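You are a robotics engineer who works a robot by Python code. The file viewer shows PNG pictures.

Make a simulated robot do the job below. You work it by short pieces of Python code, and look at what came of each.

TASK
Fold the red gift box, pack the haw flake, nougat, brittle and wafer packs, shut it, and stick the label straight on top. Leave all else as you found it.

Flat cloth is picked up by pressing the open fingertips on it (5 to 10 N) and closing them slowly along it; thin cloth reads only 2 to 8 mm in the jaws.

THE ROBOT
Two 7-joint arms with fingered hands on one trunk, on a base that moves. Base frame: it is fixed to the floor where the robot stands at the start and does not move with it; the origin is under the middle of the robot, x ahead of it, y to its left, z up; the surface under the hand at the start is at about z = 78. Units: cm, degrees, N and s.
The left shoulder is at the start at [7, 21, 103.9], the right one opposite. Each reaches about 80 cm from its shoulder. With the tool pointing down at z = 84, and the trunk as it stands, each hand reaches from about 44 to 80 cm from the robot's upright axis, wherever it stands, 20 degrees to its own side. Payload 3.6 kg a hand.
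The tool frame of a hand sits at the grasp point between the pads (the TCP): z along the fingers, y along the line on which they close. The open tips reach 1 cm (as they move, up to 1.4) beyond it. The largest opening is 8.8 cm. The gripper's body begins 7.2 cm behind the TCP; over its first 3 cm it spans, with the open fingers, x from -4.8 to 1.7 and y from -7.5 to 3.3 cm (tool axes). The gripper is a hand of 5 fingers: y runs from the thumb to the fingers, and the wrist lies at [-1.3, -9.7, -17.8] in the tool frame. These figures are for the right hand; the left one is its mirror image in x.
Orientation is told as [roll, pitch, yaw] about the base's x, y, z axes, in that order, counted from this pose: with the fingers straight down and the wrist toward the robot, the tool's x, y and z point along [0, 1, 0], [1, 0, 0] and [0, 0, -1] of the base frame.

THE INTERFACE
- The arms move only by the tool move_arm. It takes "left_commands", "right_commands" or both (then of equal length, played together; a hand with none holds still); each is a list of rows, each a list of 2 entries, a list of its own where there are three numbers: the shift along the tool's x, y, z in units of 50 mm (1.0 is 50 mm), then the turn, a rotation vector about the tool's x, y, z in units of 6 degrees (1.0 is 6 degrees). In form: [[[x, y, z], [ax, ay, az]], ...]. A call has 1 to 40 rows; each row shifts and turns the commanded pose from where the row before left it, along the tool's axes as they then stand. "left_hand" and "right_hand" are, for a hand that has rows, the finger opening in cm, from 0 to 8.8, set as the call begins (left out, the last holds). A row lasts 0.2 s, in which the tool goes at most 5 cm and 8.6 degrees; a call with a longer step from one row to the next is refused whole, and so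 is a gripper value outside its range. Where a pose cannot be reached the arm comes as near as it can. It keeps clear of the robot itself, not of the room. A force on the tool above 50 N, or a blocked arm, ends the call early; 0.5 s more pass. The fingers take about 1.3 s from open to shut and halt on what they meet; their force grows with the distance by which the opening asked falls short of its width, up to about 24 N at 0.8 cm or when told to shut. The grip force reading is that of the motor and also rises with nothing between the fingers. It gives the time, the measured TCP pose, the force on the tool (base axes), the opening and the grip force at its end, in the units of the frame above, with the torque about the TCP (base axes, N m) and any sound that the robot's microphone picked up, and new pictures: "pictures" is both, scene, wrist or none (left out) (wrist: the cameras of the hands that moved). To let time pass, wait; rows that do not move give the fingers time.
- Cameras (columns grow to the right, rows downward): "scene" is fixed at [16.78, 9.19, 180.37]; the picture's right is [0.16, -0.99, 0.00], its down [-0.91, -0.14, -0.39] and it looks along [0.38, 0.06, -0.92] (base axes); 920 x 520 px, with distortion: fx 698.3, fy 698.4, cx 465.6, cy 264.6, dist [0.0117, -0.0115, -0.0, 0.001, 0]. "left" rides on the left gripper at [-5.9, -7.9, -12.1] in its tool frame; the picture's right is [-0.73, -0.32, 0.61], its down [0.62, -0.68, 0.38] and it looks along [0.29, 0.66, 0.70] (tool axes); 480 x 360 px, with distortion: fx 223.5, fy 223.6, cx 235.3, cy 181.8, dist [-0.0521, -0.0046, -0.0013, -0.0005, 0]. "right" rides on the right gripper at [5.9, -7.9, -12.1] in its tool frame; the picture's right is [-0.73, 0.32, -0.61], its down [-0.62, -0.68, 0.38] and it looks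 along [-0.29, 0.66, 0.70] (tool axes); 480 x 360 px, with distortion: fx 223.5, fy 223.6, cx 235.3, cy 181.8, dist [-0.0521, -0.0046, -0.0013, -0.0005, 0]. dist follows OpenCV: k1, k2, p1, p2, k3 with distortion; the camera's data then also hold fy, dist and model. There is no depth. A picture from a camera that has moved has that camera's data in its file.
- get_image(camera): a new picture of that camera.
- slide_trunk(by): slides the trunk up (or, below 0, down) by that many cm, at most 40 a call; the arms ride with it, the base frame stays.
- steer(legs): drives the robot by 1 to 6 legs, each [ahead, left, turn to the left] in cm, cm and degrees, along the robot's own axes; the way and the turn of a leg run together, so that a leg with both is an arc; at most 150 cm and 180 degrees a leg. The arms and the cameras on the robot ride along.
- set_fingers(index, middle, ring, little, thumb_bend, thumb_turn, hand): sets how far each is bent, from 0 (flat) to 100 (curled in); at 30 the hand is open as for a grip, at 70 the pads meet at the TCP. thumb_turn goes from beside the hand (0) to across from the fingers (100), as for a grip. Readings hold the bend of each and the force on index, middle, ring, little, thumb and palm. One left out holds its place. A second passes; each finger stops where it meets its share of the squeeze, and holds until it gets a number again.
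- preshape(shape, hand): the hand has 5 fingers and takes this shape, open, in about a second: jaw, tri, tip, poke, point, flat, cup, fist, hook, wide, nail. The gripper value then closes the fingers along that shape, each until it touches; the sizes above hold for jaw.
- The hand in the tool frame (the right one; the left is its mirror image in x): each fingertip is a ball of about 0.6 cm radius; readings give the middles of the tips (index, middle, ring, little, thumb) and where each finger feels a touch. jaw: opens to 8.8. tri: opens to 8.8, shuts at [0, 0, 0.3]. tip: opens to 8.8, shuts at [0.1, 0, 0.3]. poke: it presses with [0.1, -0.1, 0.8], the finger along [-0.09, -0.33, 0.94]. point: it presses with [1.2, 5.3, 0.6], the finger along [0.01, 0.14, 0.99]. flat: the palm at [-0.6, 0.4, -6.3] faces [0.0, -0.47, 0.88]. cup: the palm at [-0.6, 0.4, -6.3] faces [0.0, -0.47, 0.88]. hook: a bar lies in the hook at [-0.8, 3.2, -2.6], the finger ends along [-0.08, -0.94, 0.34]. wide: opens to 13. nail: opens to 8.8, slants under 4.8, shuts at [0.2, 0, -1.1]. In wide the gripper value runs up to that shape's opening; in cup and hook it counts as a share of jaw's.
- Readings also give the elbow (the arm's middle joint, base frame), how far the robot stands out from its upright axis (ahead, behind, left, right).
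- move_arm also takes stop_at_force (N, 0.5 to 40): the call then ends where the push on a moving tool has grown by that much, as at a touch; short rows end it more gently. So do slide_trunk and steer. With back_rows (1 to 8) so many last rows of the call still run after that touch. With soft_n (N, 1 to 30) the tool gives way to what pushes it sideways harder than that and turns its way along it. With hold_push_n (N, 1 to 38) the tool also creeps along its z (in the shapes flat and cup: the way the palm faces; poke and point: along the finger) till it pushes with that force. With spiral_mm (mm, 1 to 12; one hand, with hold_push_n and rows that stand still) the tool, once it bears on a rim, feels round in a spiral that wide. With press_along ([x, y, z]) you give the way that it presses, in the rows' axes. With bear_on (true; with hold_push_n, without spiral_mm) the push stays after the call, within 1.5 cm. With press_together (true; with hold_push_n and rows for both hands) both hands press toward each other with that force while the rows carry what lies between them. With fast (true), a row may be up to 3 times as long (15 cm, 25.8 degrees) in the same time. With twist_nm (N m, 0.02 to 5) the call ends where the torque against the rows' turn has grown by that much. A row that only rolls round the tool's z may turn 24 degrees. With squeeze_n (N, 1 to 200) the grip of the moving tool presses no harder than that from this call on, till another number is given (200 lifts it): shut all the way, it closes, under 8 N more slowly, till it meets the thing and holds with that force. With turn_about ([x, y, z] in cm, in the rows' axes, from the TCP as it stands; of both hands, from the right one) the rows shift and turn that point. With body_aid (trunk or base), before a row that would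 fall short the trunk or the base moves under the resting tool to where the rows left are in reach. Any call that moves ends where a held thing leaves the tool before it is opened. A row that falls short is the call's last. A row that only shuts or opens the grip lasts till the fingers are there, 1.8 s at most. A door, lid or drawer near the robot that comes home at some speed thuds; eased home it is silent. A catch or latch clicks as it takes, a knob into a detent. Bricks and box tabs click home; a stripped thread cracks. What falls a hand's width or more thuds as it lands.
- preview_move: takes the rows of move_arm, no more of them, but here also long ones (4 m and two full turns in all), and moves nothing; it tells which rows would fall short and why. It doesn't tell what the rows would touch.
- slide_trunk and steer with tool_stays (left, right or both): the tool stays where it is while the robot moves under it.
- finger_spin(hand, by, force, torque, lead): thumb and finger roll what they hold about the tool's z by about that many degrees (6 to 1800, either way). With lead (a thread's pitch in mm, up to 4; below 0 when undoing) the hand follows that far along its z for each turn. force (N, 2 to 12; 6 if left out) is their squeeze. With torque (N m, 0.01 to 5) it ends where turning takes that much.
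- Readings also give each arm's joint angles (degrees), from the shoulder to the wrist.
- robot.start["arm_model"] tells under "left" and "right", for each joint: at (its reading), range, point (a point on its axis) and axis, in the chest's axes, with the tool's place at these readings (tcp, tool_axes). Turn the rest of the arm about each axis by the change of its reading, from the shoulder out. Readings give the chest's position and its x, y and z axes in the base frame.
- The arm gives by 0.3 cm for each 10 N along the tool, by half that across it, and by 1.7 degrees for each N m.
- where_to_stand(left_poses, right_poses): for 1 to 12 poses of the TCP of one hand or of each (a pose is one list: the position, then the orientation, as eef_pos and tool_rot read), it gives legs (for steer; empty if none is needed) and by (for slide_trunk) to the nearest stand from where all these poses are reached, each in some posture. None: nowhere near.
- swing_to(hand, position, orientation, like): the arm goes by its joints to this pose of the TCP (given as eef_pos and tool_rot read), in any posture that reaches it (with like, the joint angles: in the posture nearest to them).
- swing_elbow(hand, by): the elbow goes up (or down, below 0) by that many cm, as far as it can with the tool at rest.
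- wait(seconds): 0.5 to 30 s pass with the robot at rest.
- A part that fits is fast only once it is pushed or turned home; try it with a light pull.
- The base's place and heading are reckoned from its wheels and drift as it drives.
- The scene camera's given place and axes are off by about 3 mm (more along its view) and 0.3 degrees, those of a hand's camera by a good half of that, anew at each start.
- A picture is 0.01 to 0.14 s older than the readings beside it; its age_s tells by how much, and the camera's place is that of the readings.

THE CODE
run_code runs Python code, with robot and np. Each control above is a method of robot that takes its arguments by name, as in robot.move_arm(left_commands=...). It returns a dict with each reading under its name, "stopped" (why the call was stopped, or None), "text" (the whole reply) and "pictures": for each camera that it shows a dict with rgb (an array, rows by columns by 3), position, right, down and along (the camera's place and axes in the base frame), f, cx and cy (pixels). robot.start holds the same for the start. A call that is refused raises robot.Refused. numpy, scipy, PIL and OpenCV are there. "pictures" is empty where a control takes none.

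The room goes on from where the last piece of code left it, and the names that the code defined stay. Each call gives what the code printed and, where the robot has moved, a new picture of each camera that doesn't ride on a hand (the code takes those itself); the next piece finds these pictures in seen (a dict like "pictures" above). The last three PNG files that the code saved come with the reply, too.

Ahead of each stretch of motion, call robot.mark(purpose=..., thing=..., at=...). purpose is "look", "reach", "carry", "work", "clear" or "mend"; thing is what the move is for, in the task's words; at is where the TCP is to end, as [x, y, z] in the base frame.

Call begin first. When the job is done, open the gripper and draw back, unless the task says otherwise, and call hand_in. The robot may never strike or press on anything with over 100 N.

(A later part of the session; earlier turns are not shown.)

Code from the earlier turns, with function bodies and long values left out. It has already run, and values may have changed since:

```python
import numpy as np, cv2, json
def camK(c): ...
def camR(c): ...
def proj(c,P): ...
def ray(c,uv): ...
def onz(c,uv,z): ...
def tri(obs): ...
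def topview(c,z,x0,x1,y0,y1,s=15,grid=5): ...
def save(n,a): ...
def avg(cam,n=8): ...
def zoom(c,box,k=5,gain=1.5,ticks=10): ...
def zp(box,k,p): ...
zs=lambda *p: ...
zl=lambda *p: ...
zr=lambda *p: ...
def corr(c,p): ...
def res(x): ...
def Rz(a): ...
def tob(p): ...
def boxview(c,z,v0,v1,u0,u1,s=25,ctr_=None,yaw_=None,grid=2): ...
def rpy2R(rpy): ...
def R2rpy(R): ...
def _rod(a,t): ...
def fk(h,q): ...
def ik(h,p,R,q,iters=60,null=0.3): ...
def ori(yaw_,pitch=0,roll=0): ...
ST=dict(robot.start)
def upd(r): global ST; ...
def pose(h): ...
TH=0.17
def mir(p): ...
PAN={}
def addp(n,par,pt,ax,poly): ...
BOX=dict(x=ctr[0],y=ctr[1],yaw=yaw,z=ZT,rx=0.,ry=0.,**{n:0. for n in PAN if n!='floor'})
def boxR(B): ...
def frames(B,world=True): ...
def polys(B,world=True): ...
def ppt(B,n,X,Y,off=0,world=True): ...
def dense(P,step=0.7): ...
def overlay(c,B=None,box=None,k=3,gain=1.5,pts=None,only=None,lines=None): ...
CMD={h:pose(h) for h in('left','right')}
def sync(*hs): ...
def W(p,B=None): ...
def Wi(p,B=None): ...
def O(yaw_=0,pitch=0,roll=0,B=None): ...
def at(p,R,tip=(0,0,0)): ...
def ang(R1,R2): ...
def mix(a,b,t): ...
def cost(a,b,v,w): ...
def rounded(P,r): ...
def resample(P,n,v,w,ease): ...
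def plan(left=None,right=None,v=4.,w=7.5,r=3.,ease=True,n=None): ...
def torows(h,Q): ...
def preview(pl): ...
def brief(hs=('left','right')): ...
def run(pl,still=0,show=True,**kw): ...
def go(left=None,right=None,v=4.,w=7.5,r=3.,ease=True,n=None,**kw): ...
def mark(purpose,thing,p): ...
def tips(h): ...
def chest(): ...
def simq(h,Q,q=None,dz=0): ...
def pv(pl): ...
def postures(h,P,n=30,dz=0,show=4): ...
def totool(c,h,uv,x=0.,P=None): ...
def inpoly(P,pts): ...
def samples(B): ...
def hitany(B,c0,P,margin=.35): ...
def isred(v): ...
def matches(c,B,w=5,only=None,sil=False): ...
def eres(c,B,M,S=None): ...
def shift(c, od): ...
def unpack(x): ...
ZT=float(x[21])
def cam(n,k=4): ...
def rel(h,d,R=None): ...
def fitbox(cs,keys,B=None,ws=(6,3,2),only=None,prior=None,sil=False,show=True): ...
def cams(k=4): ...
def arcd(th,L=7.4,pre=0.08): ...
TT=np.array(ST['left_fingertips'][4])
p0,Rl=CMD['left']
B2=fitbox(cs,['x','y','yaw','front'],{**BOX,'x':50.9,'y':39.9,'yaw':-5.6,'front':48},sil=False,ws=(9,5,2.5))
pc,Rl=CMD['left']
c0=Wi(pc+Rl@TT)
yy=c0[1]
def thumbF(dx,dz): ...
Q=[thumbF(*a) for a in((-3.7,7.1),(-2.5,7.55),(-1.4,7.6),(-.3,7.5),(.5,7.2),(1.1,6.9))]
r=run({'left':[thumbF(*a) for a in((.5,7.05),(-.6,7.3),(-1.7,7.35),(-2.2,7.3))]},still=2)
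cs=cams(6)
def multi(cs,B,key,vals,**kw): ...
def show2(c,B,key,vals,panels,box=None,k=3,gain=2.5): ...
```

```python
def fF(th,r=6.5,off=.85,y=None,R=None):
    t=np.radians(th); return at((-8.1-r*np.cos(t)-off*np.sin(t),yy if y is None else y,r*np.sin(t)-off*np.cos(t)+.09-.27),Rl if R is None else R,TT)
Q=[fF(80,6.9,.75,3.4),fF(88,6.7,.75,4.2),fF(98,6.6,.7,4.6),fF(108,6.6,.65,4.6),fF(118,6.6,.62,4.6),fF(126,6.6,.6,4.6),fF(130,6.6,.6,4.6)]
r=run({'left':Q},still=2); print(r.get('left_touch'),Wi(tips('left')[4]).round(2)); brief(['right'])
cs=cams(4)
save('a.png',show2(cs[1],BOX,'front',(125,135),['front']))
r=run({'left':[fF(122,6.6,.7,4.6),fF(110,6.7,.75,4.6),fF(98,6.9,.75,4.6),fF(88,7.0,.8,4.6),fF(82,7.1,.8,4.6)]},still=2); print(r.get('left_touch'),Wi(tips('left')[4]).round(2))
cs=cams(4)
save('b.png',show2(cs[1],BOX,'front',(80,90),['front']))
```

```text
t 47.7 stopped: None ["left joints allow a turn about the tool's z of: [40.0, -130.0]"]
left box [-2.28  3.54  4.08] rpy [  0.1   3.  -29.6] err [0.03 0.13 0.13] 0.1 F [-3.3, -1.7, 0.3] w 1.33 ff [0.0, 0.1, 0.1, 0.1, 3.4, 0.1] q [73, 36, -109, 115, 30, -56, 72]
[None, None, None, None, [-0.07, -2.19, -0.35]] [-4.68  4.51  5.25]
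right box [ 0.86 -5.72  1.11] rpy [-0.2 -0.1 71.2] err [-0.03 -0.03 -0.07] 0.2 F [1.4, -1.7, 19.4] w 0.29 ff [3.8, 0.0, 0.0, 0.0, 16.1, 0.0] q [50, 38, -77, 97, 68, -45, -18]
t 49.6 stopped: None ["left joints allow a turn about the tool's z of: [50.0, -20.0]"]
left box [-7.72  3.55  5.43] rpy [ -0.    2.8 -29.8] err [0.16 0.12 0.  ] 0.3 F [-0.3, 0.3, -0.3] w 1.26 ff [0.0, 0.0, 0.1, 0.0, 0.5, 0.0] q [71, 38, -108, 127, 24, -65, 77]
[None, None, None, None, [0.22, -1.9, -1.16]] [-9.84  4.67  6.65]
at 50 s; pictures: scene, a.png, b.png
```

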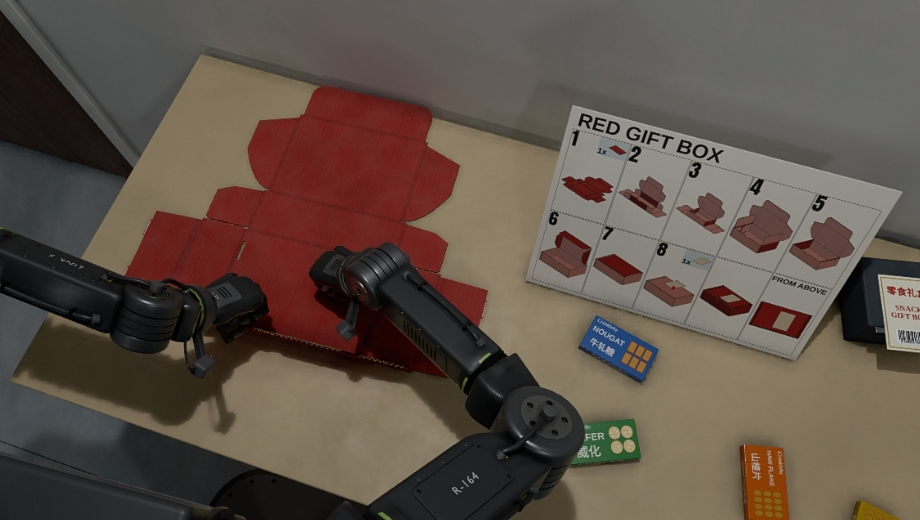

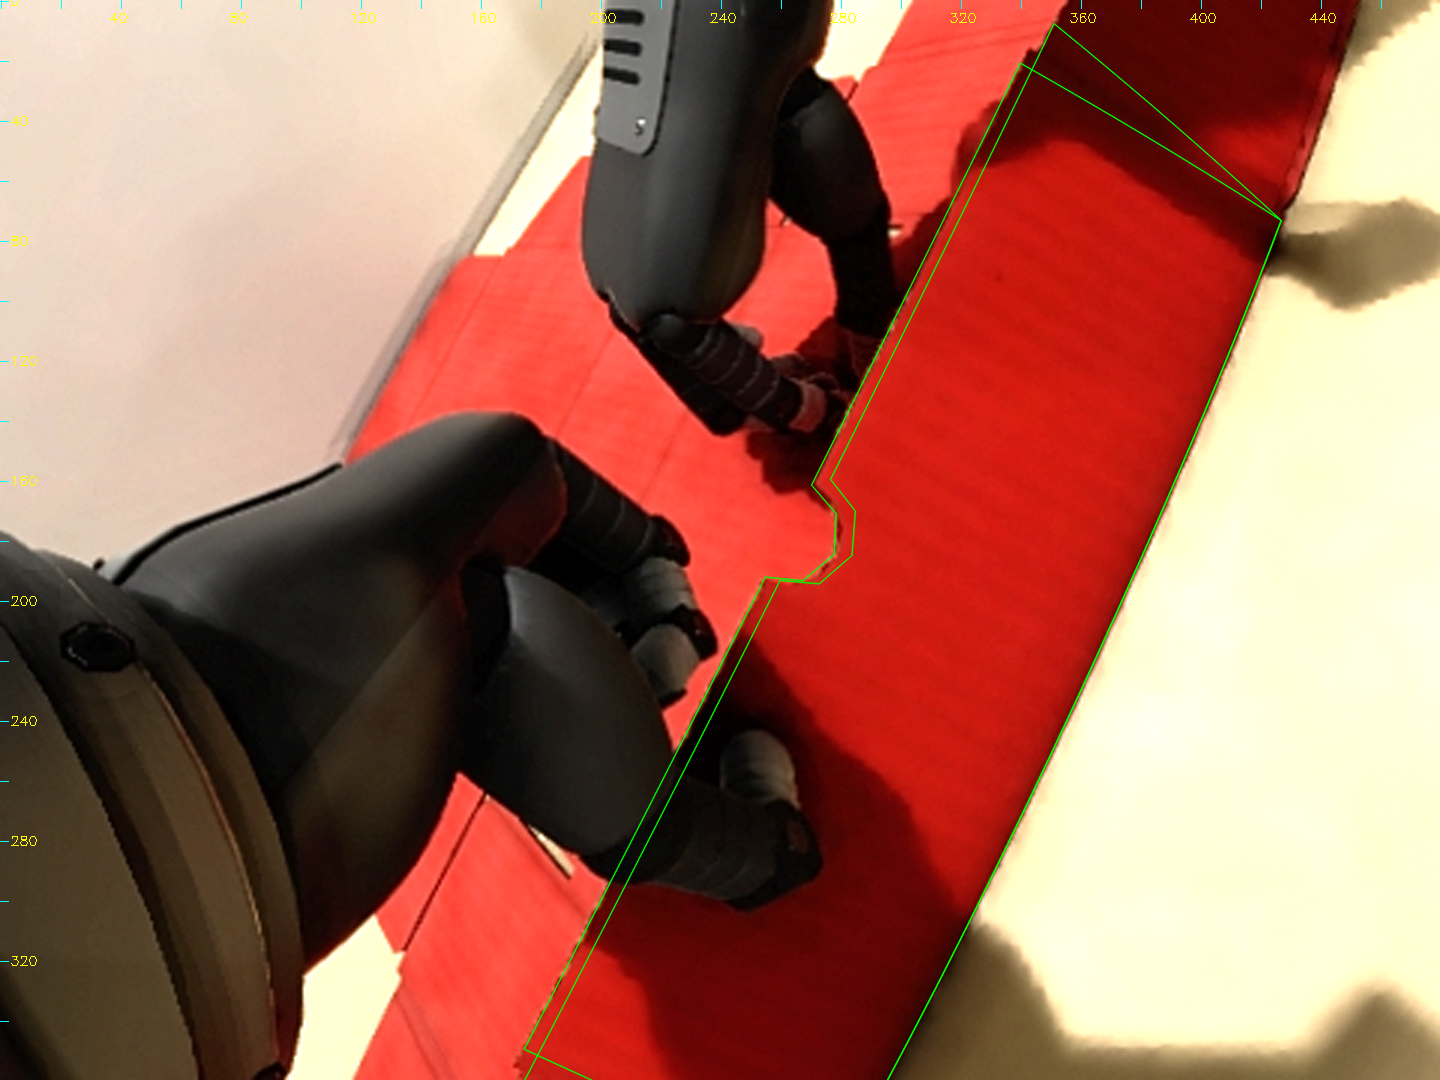

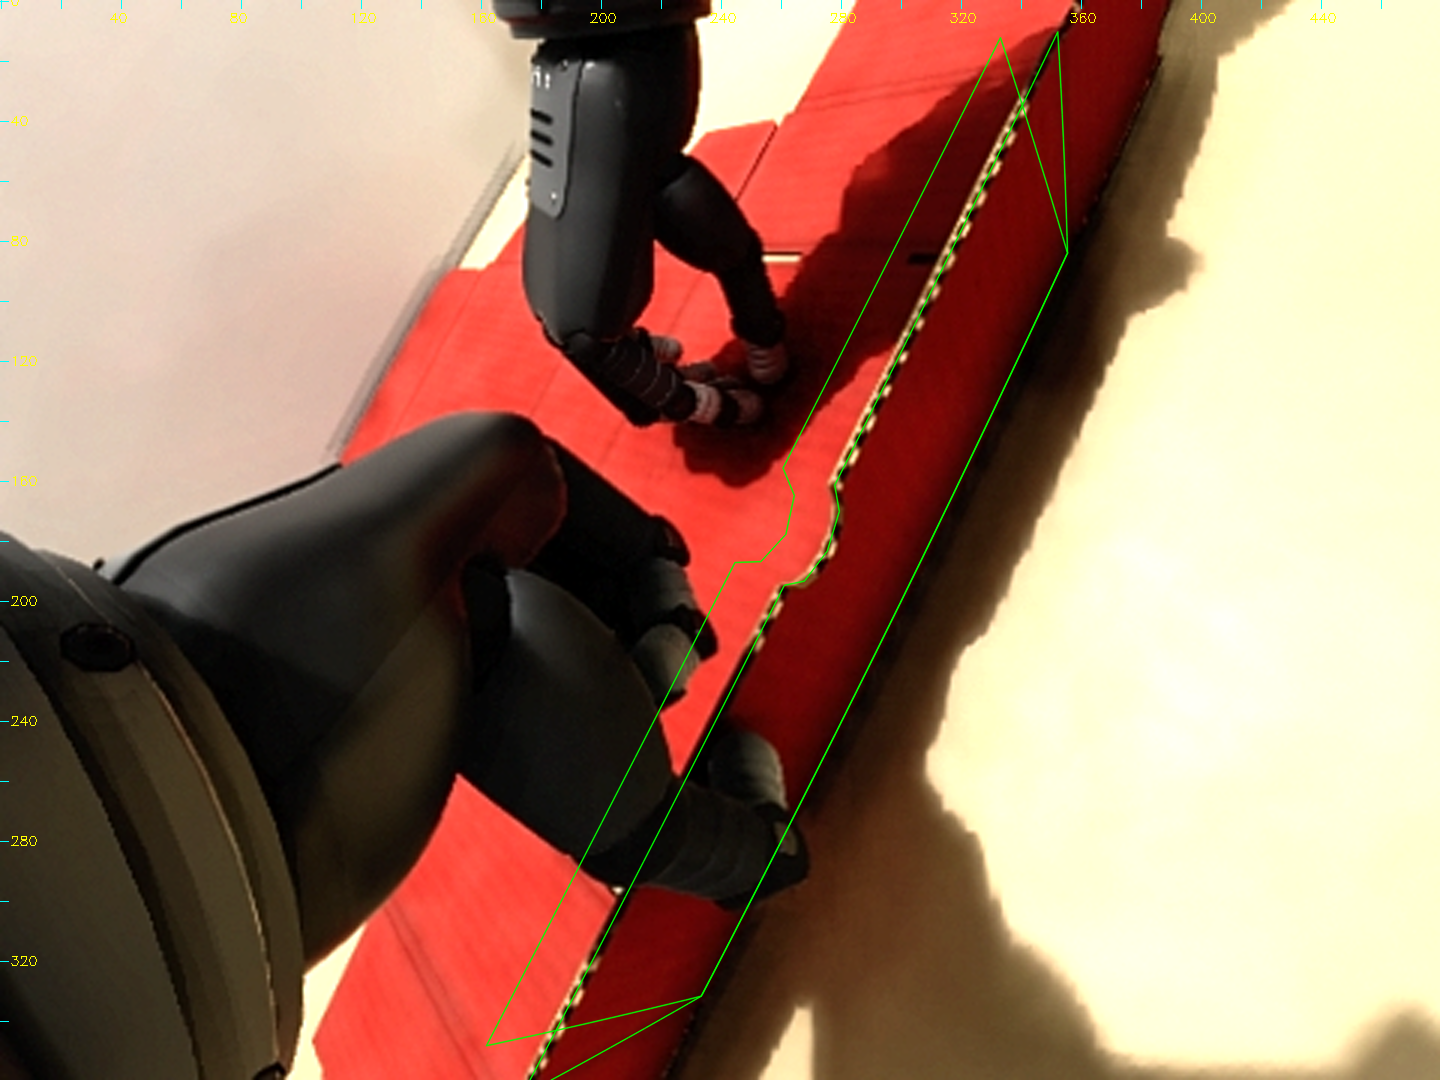

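```python
Q=[fF(t,6.6,o,5.0) for t,o in((90,.75),(104,.7),(120,.65),(136,.6),(150,.58),(160,.55),(165,.55))]
r=run({'left':Q},still=3); print(r.get('left_touch'),Wi(tips('left')[4]).round(2)); brief(['right'])
cs=cams(4)
save('a.png',show2(cs[1],BOX,'front',(160,170),['front']))
r=run({'left':[fF(156,6.6,.7,5),fF(142,6.6,.75,5),fF(126,6.7,.75,5),fF(110,6.8,.75,5),fF(98,6.9,.75,5),fF(90,7.0,.8,5),fF(86,7.1,.8,5)]},still=2); print(r.get('left_touch'),Wi(tips('left')[4]).round(2))
cs=cams(4)
save('b.png',show2(cs[1],BOX,'front',(80,90),['front']))
```

```text
t 51.7 stopped: stopped in row 9 (left hand): the force on the tool passed its limit at 52 N (the readings are from after the stop); the commanded pose is now the measured one ["left joints allow a turn about the tool's z of: [30.0, -130.0]", 'stops so far: 1, the hardest at 52 N', 'stopped in row 9 (left hand): the force on the tool passed its limit at 52 N (the readings are from after the stop); the commanded pose is now the measured one']
left box [-0.33  3.77  2.81] rpy [ -0.5   4.7 -29.9] err [-0.49  0.    2.06] 1.9 F [-14.2, 6.2, 15.5] w 1.46 ff [0.0, 0.1, 0.0, 0.0, 20.2, 0.0] q [73, 34, -109, 109, 35, -52, 68]
[None, None, None, None, [-0.02, -2.44, -0.38]] [-3.    4.74  4.16]
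right box [ 1.15 -5.71  1.05] rpy [-0.3  0.  70.9] err [ 0.26 -0.05 -0.13] 0.4 F [2.3, -0.7, 7.7] w 0.42 ff [0.1, 0.1, 0.0, 0.0, 7.6, 0.0] q [50, 38, -77, 96, 68, -45, -18]
t 54.1 stopped: None ["left joints allow a turn about the tool's z of: [50.0, -20.0]", 'stops so far: 1, the hardest at 52 N']
left box [-7.09  3.75  5.15] rpy [  0.6   1.9 -29.7] err [ 0.27 -0.09 -0.39] 1.2 F [-1.3, 0.0, 6.2] w 1.52 ff [5.7, 0.0, 0.2, 0.1, 0.0, 0.0] q [70, 39, -108, 126, 23, -64, 76]
[[-0.58, -0.24, -2.25], None, None, None, None] [-9.2   4.8   6.32]
at 54 s; hardest force stop 52 N; pictures: scene, a.png, b.png
```

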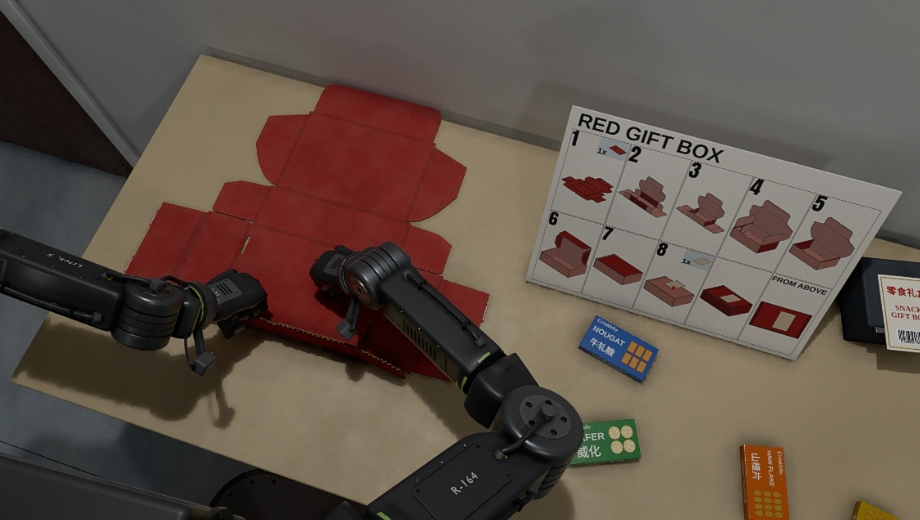

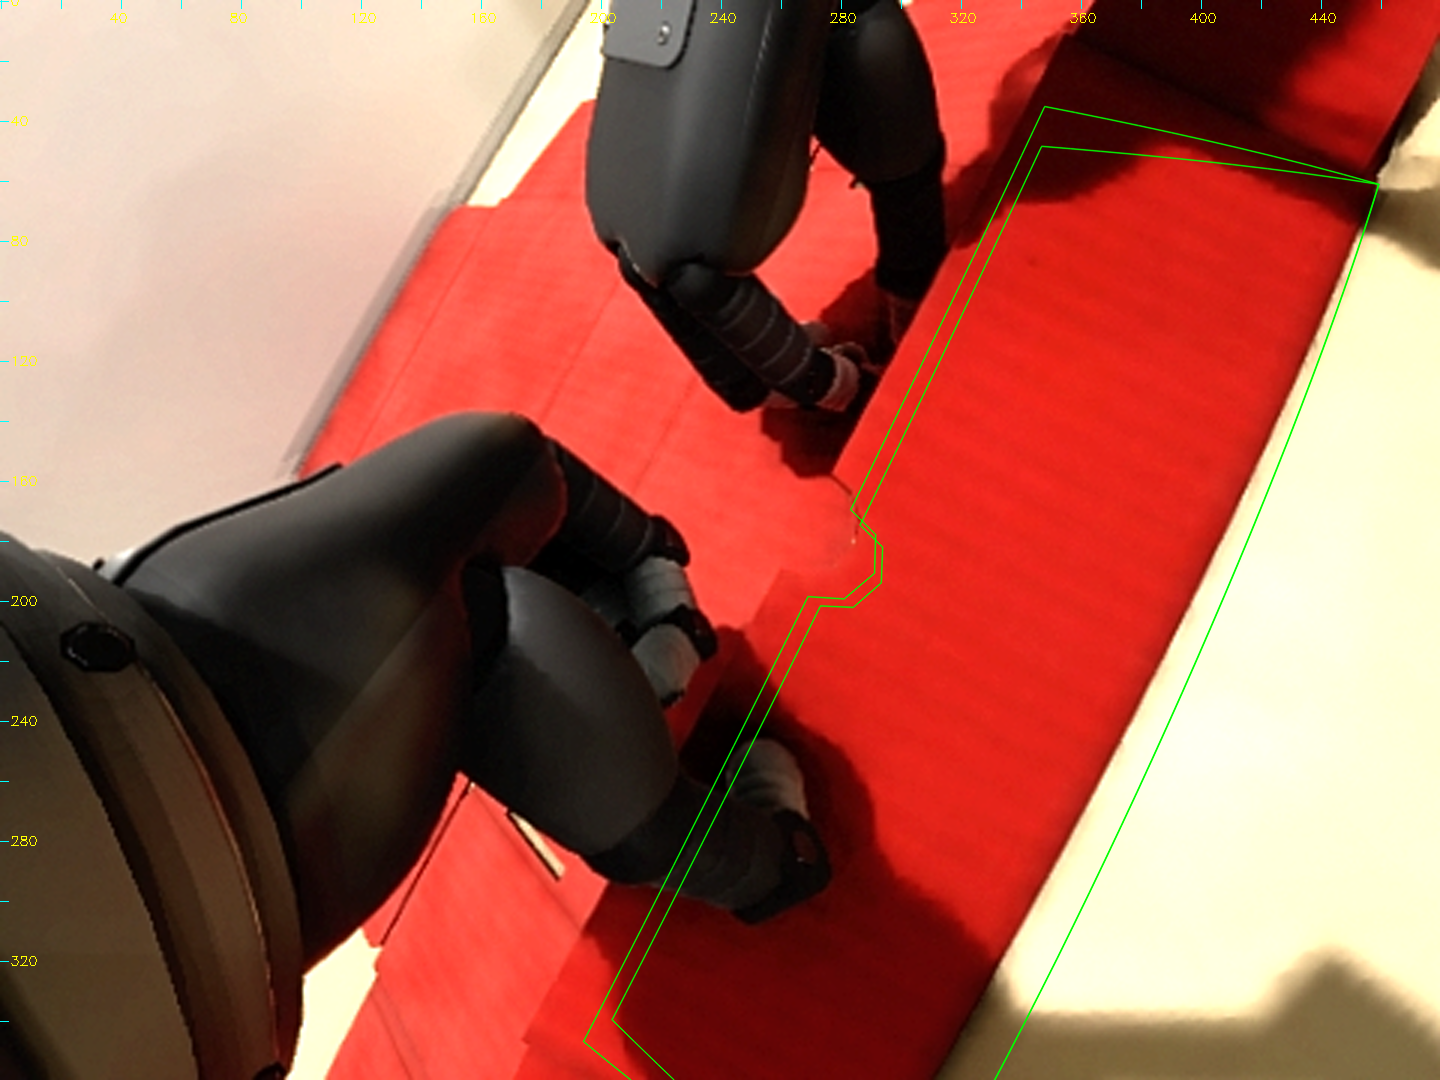

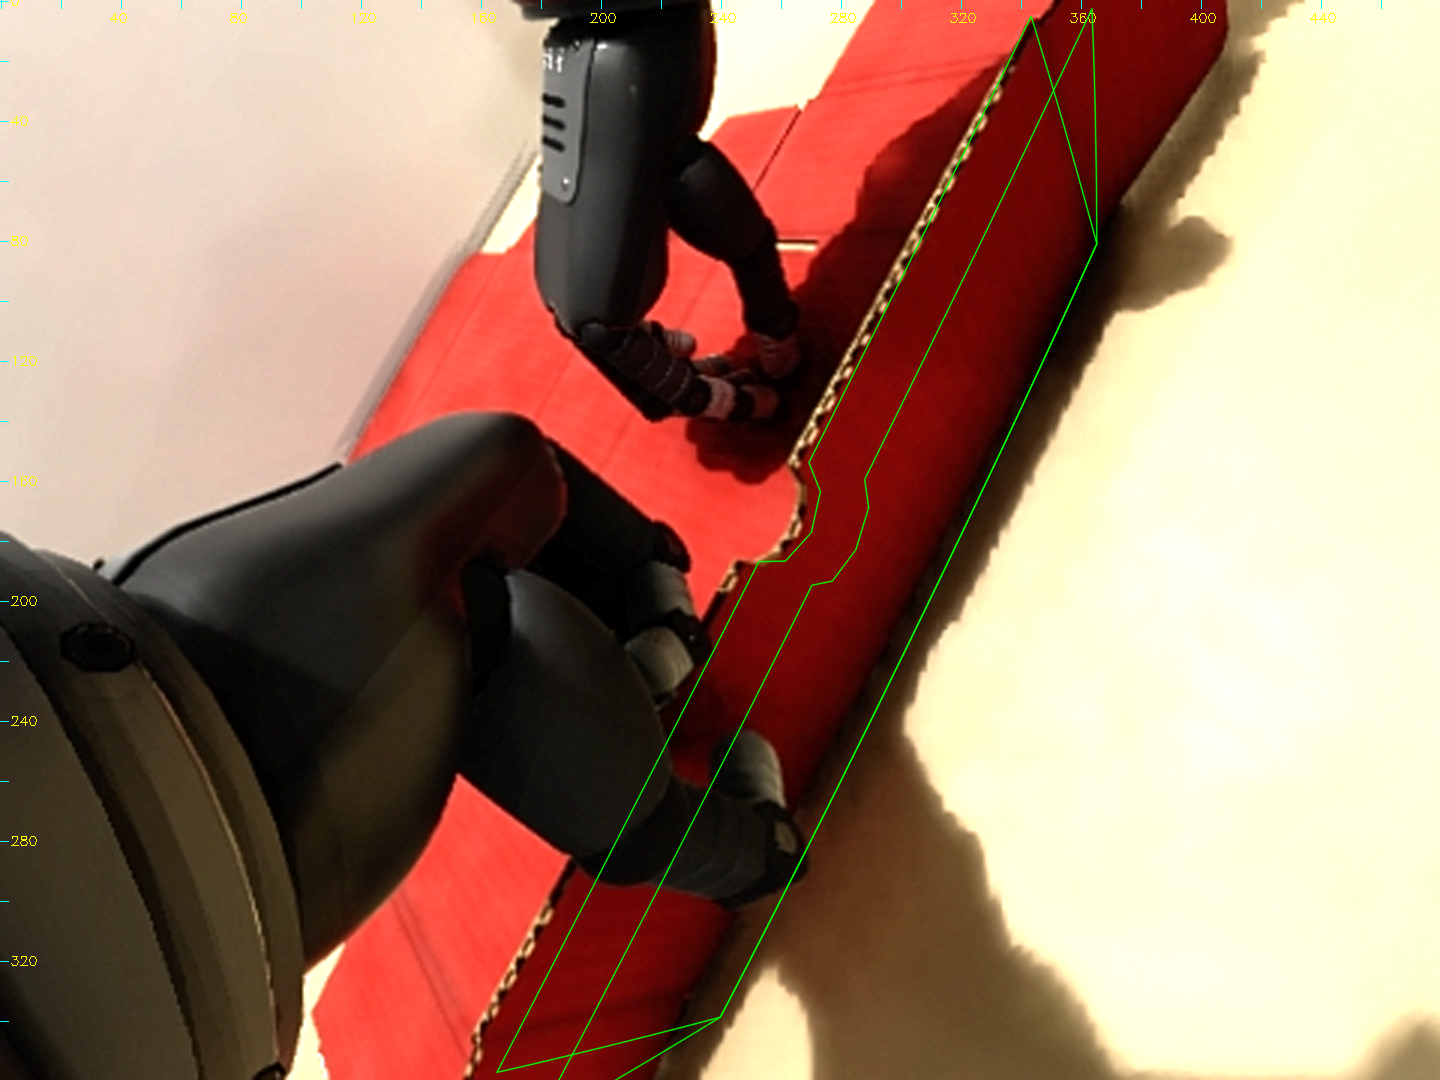

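```python
cs=cams(6)
B2=fitbox([cs[0],cs[2]],['x','y','yaw'],{**BOX,'x':51.8,'y':39.8,'yaw':-8,'front':88},sil=True,ws=(10,7,4,2.5))
B2=fitbox(cs,['x','y','yaw','front','earFR','earFL','back','lid','tuck'],B2,sil=True,ws=(4,2.5),prior={'front':4,'back':3,'lid':3,'tuck':5,'earFR':5,'earFL':5})
save('a.png',overlay(cs[0],B2,(100,70,500,430),4,1.6))
save('b.png',overlay(cs[1],B2,k=3,gain=2.5))
save('c.png',overlay(cs[2],B2,k=3,gain=2))
```

```text
{'x': 51.45, 'y': 39.7, 'yaw': -8.06} [(163, 0.23), (33, 0.23)]
{'x': 51.44, 'y': 39.68, 'yaw': -8.07, 'front': 88.0, 'earFR': -0.0, 'earFL': 0.0, 'back': 0.33, 'lid': -0.29, 'tuck': -1.36} [(165, 0.16), (44, 0.23), (33, 0.21)]
at 54 s; pictures: a.png, b.png, c.png
```

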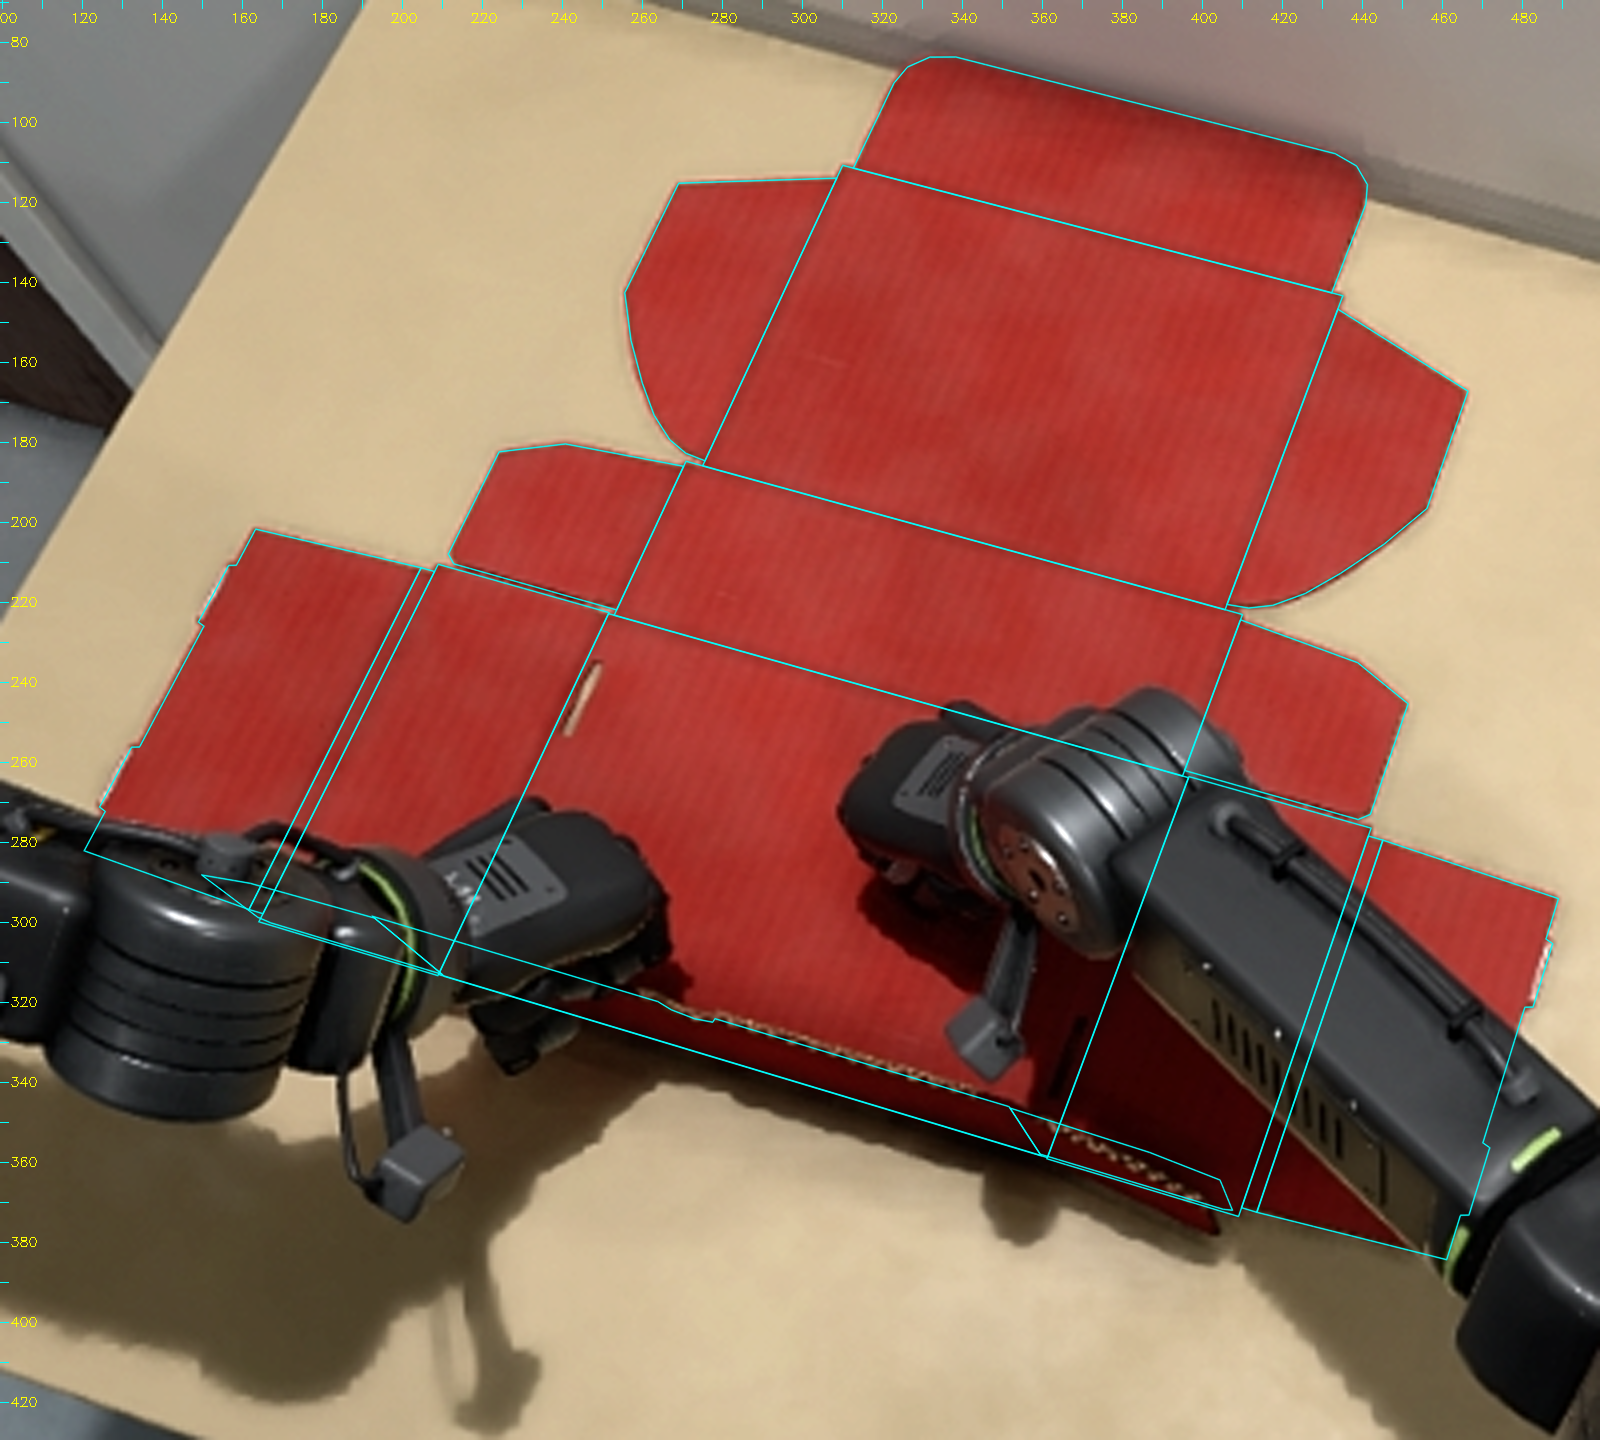

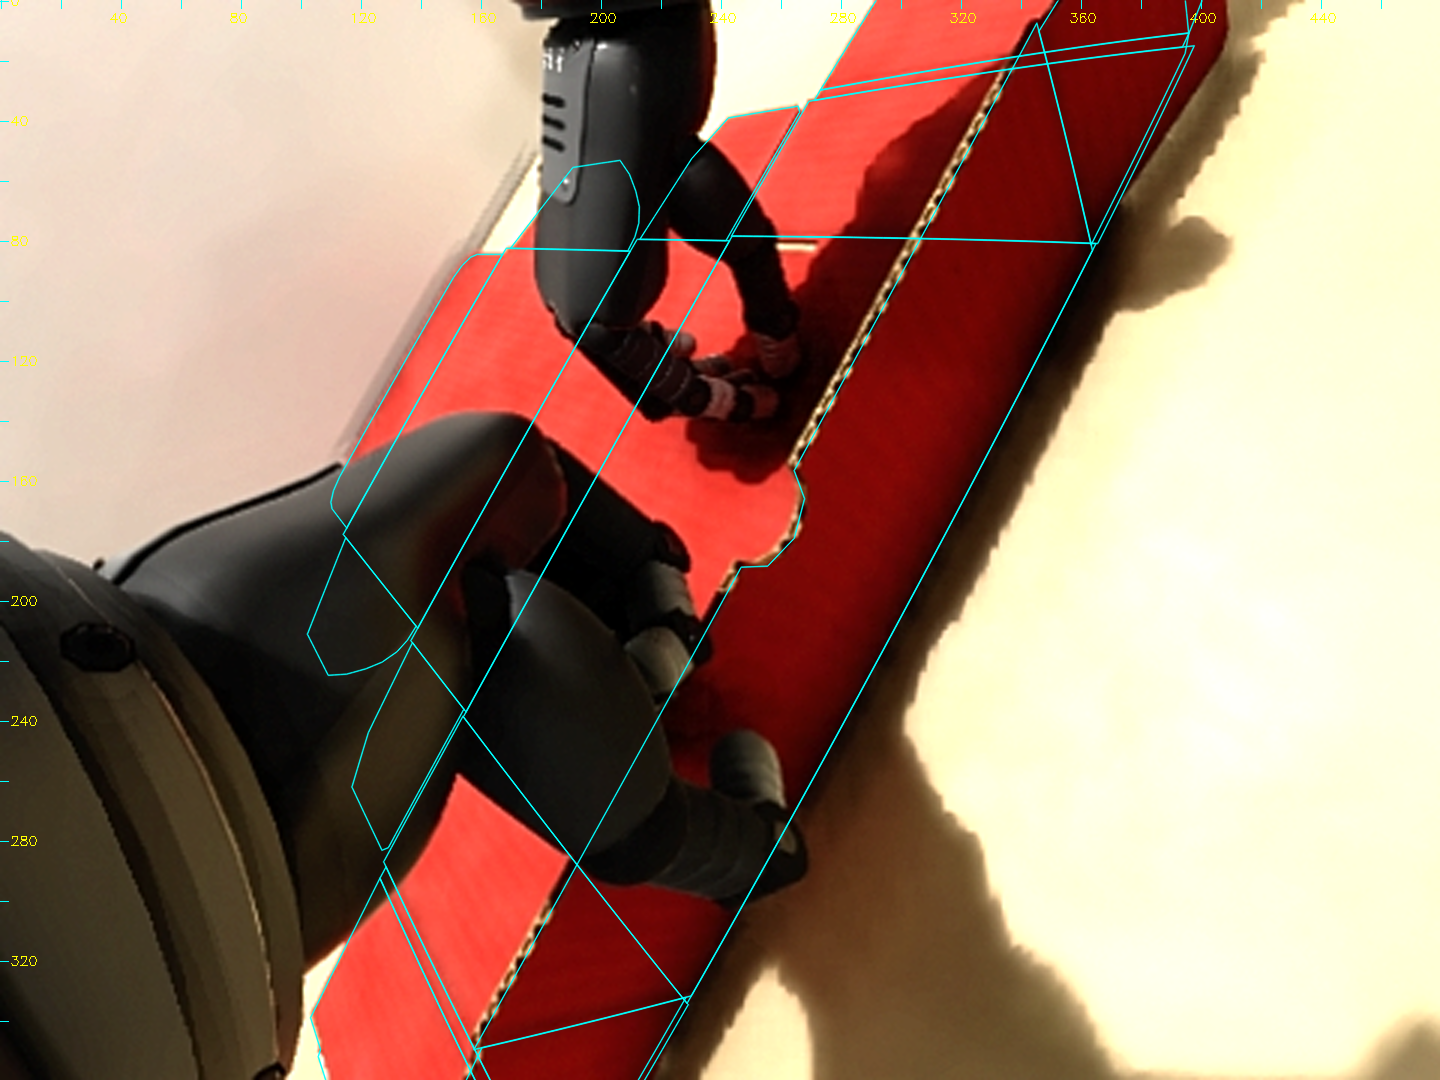

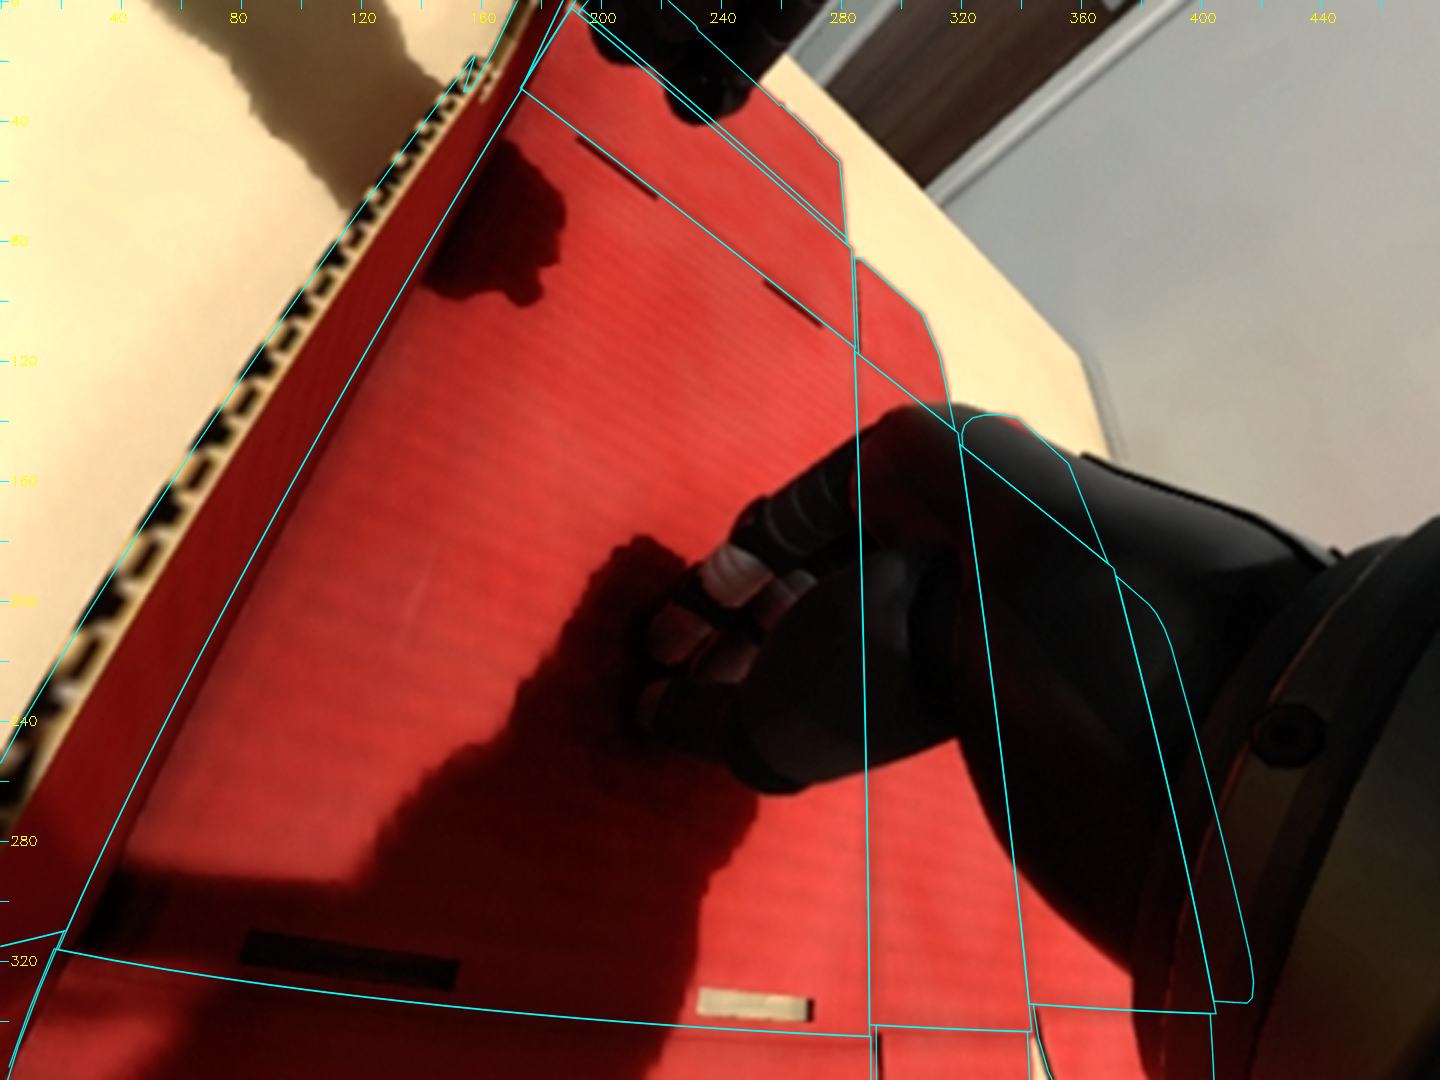

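```python
BOX.update(x=B2['x'],y=B2['y'],yaw=B2['yaw'],front=88,earFR=-9)
_run=run
def run(pl,still=0,show=True,**kw):
    r=_run(pl,still,show,**kw)
    if r['stopped'] and not('as much as was asked' in r['stopped']): raise RuntimeError(r['stopped'])
    return r
MCP=np.array([[1.0,1.9,-7.0],[-.7,2.3,-7.1],[-2.4,2.1,-7.3],[-4.0,1.6,-7.6]])
JAW=lambda w:np.array([[.5,w/2+.6,.3],[-.9,w/2+.6,.3],[-2.3,w/2+.6,0],[-3.6,w/2+.6,-1.3],[0,-w/2-.65,.2]])
def hand_spheres(h,T=None):
    sg=np.array([-1 if h=='left' else 1,1,1]); T=np.array(ST[h+'_fingertips'])*sg if T is None else np.array(T,float)   # T in right-hand coordinates
    S=[]
    def cap(n,a,b,r0,r1=None):
        a=np.array(a,float);b=np.array(b,float); r1=r0 if r1 is None else r1; k=max(2,int(np.linalg.norm(b-a)/(.7*r0))+1)
        for t in np.linspace(0,1,k): S.append((n,a+(b-a)*t,r0+(r1-r0)*t))
    for i,n in enumerate(['index','middle','ring','little']):
        m=MCP[i]; L=np.array([3.9,2.2,1.7])*(1,1.02,1,.84)[i]; d=T[i]-m; D=np.hypot(d[1],d[2])
        bs=np.linspace(0,1.6,80); ch=[abs(L[0]+L[1]*np.exp(1j*b)+L[2]*np.exp(1j*1.7*b)) for b in bs]; b=np.interp(-D,-np.array(ch),bs)
        c=np.cumsum([L[0],L[1]*np.exp(1j*b),L[2]*np.exp(1j*1.7*b)]); c=c*(d[1]+1j*d[2])/c[-1]
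        P=[m]+[m+[d[0]*f,q.real,q.imag] for q,f in zip(c,(.5,.8,1))]
        cap(n,P[0],P[1],.75,.68);cap(n,P[1],P[2],.68,.62);cap(n,P[2],P[3],.62,.6)
        cap('palm',[-1.3+(m[0]+1.5)*.7,-3.4,-10.7],m+[0,-.5,-.4],1.4,1.15)
    t=T[4]; base=np.array([0,-2.1,-7.6])
    if t[2]<-.6 and abs(t[0])<1.2: ip=t+[0,-1.85,-.65]; mc=np.array([0,ip[1]+.3,-4.7])
    else: ip=t+(base-t)*.24; mc=t+(base-t)*.6+[0,-.3,0]
    cap('thumbbase',base,mc,1.35,1.05);cap('thumb',mc,ip,.85,.72);cap('thumb',ip,t,.72,.66)
    cap('flange',[-1.3,-5.0,-11.6],[-1.3,-6.5,-13.5],3.1); S.append(('wrist',np.array([-1.3,-9.8,-18.]),4.8))
    cap('cam',[5.9,-7.9,-12.1],[6.3,-8.9,-13.1],1.6); cap('cam',[1.8,-6.6,-13.4],[5.9,-8.6,-13.],.8)
    return np.array([s[0] for s in S]),np.array([s[1]*sg for s in S]),np.array([s[2] for s in S])
def pdist(B,P):
    T=frames(B); o={}
    for n,(R,t) in T.items():
        q=(P-t)@R; Pl=PAN[n]['poly']; a=Pl[:,:2]; b=np.roll(a,-1,0); e=b-a
        s=np.clip(((q[:,None,:2]-a)*e).sum(-1)/(e*e).sum(-1),0,1); d=np.linalg.norm(q[:,None,:2]-a-s[...,None]*e,axis=-1).min(1)
        d[inpoly(Pl,q)]=0; o[n]=np.hypot(d,q[:,2]-TH/2)-TH/2
    o['table']=P[:,2]-ZT
    return o
def clear(h,P,B=None,T=None,lim=1.,HS=None,skip=()):
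    N,C,Rr=HS or hand_spheres(h,T); Q=C@P[1].T+P[0]; o=[]
    for n,d in pdist(B or BOX,Q).items():
        if n in skip: continue
        d=d-Rr
        for part in set(N[d<lim]): o.append((round(float(d[N==part].min()),2),str(part),n))
    return sorted(o)
def hh(PL,PR,TL=None,TR=None):
    N,C,Rr=hand_spheres('left',TL); N2,C2,R2_=hand_spheres('right',TR)
    d=np.linalg.norm((C@PL[1].T+PL[0])[:,None]-(C2@PR[1].T+PR[0])[None],axis=-1)-Rr[:,None]-R2_[None]; i,j=np.unravel_index(d.argmin(),d.shape); return round(float(d.min()),1),str(N[i]),str(N2[j])
def drawhand(c,h,k=3,gain=2.5,box=None):
    o=overlay(c,None,box,k,gain); N,C,Rr=hand_spheres(h); p,R=pose(h); Q=C@R.T+p; uv=proj(c,Q); z=(Q-c['position'])@c['along']; b=box or (0,0)
    for u,r,zz in zip(uv,Rr,z):
        if u[0]>-1e3 and zz>2: cv2.circle(o,(int((u[0]-b[0]+.5)*k),int((u[1]-b[1]+.5)*k)),int(r/zz*c['f']*k),(0,255,0),1)
    return o
save('a.png',drawhand(cs[1],'right',4,3,(120,0,360,200))); save('b.png',drawhand(cs[0],'left',7,2.5,(90,250,290,390)))
print(clear('left',pose('left')),clear('right',pose('right')))
print('chest',Wi(ST['chest position']))
for dz in(-6,-10,-14):
  for nm,pt,y in(('a',(18.0,16.3,.5),-45),('b',(19.8,17.6,.5),-50),('c',(19.8,17.6,.5),-30)):
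    q,e,m,J=simq('left',plan([at((5,22,10),O(y,3),TT),at(pt,O(y,3),TT)])['left'],dz=dz)[-1]; print(dz,nm,q.round(),round(e,2),round(m),Wi(J[3]).round())
```

```text
[(-0.25, 'index', 'front'), (0.88, 'thumb', 'front'), (0.97, 'middle', 'front')] [(0.01, 'index', 'floor'), (0.05, 'thumb', 'floor'), (0.08, 'middle', 'floor'), (0.18, 'index', 'table'), (0.22, 'thumb', 'table'), (0.25, 'middle', 'table'), (0.37, 'ring', 'floor'), (0.54, 'ring', 'table')]
chest [-46.11389248  -2.96506336  41.81675915]
-6 a [ 65.  20. -71.  43.  87. -50. -36.] 0.0 31 [-14.  28.  24.]
-6 b [ 69.   8. -64.  13.  94. -55. -62.] 0.04 11 [-11.  21.  26.]
-6 c [ 65.  19. -71.  39.  78. -46. -20.] 0.0 35 [-13.  27.  24.]
-10 a [ 69.  24. -76.  50.  89. -52. -30.] 0.0 29 [-13.  30.  22.]
-10 b [ 71.  17. -73.  33.  96. -56. -48.] 0.0 25 [-12.  26.  23.]
-10 c [ 70.  23. -75.  47.  80. -49. -14.] 0.0 32 [-13.  29.  22.]
-14 a [ 75.  27. -80.  55.  91. -53. -26.] 0.0 28 [-13.  31.  21.]
-14 b [ 76.  21. -78.  40.  99. -57. -42.] 0.0 24 [-12.  28.  21.]
-14 c [ 75.  26. -79.  52.  82. -51. -10.] 0.0 30 [-13.  30.  21.]
at 54 s; pictures: a.png, b.png
```

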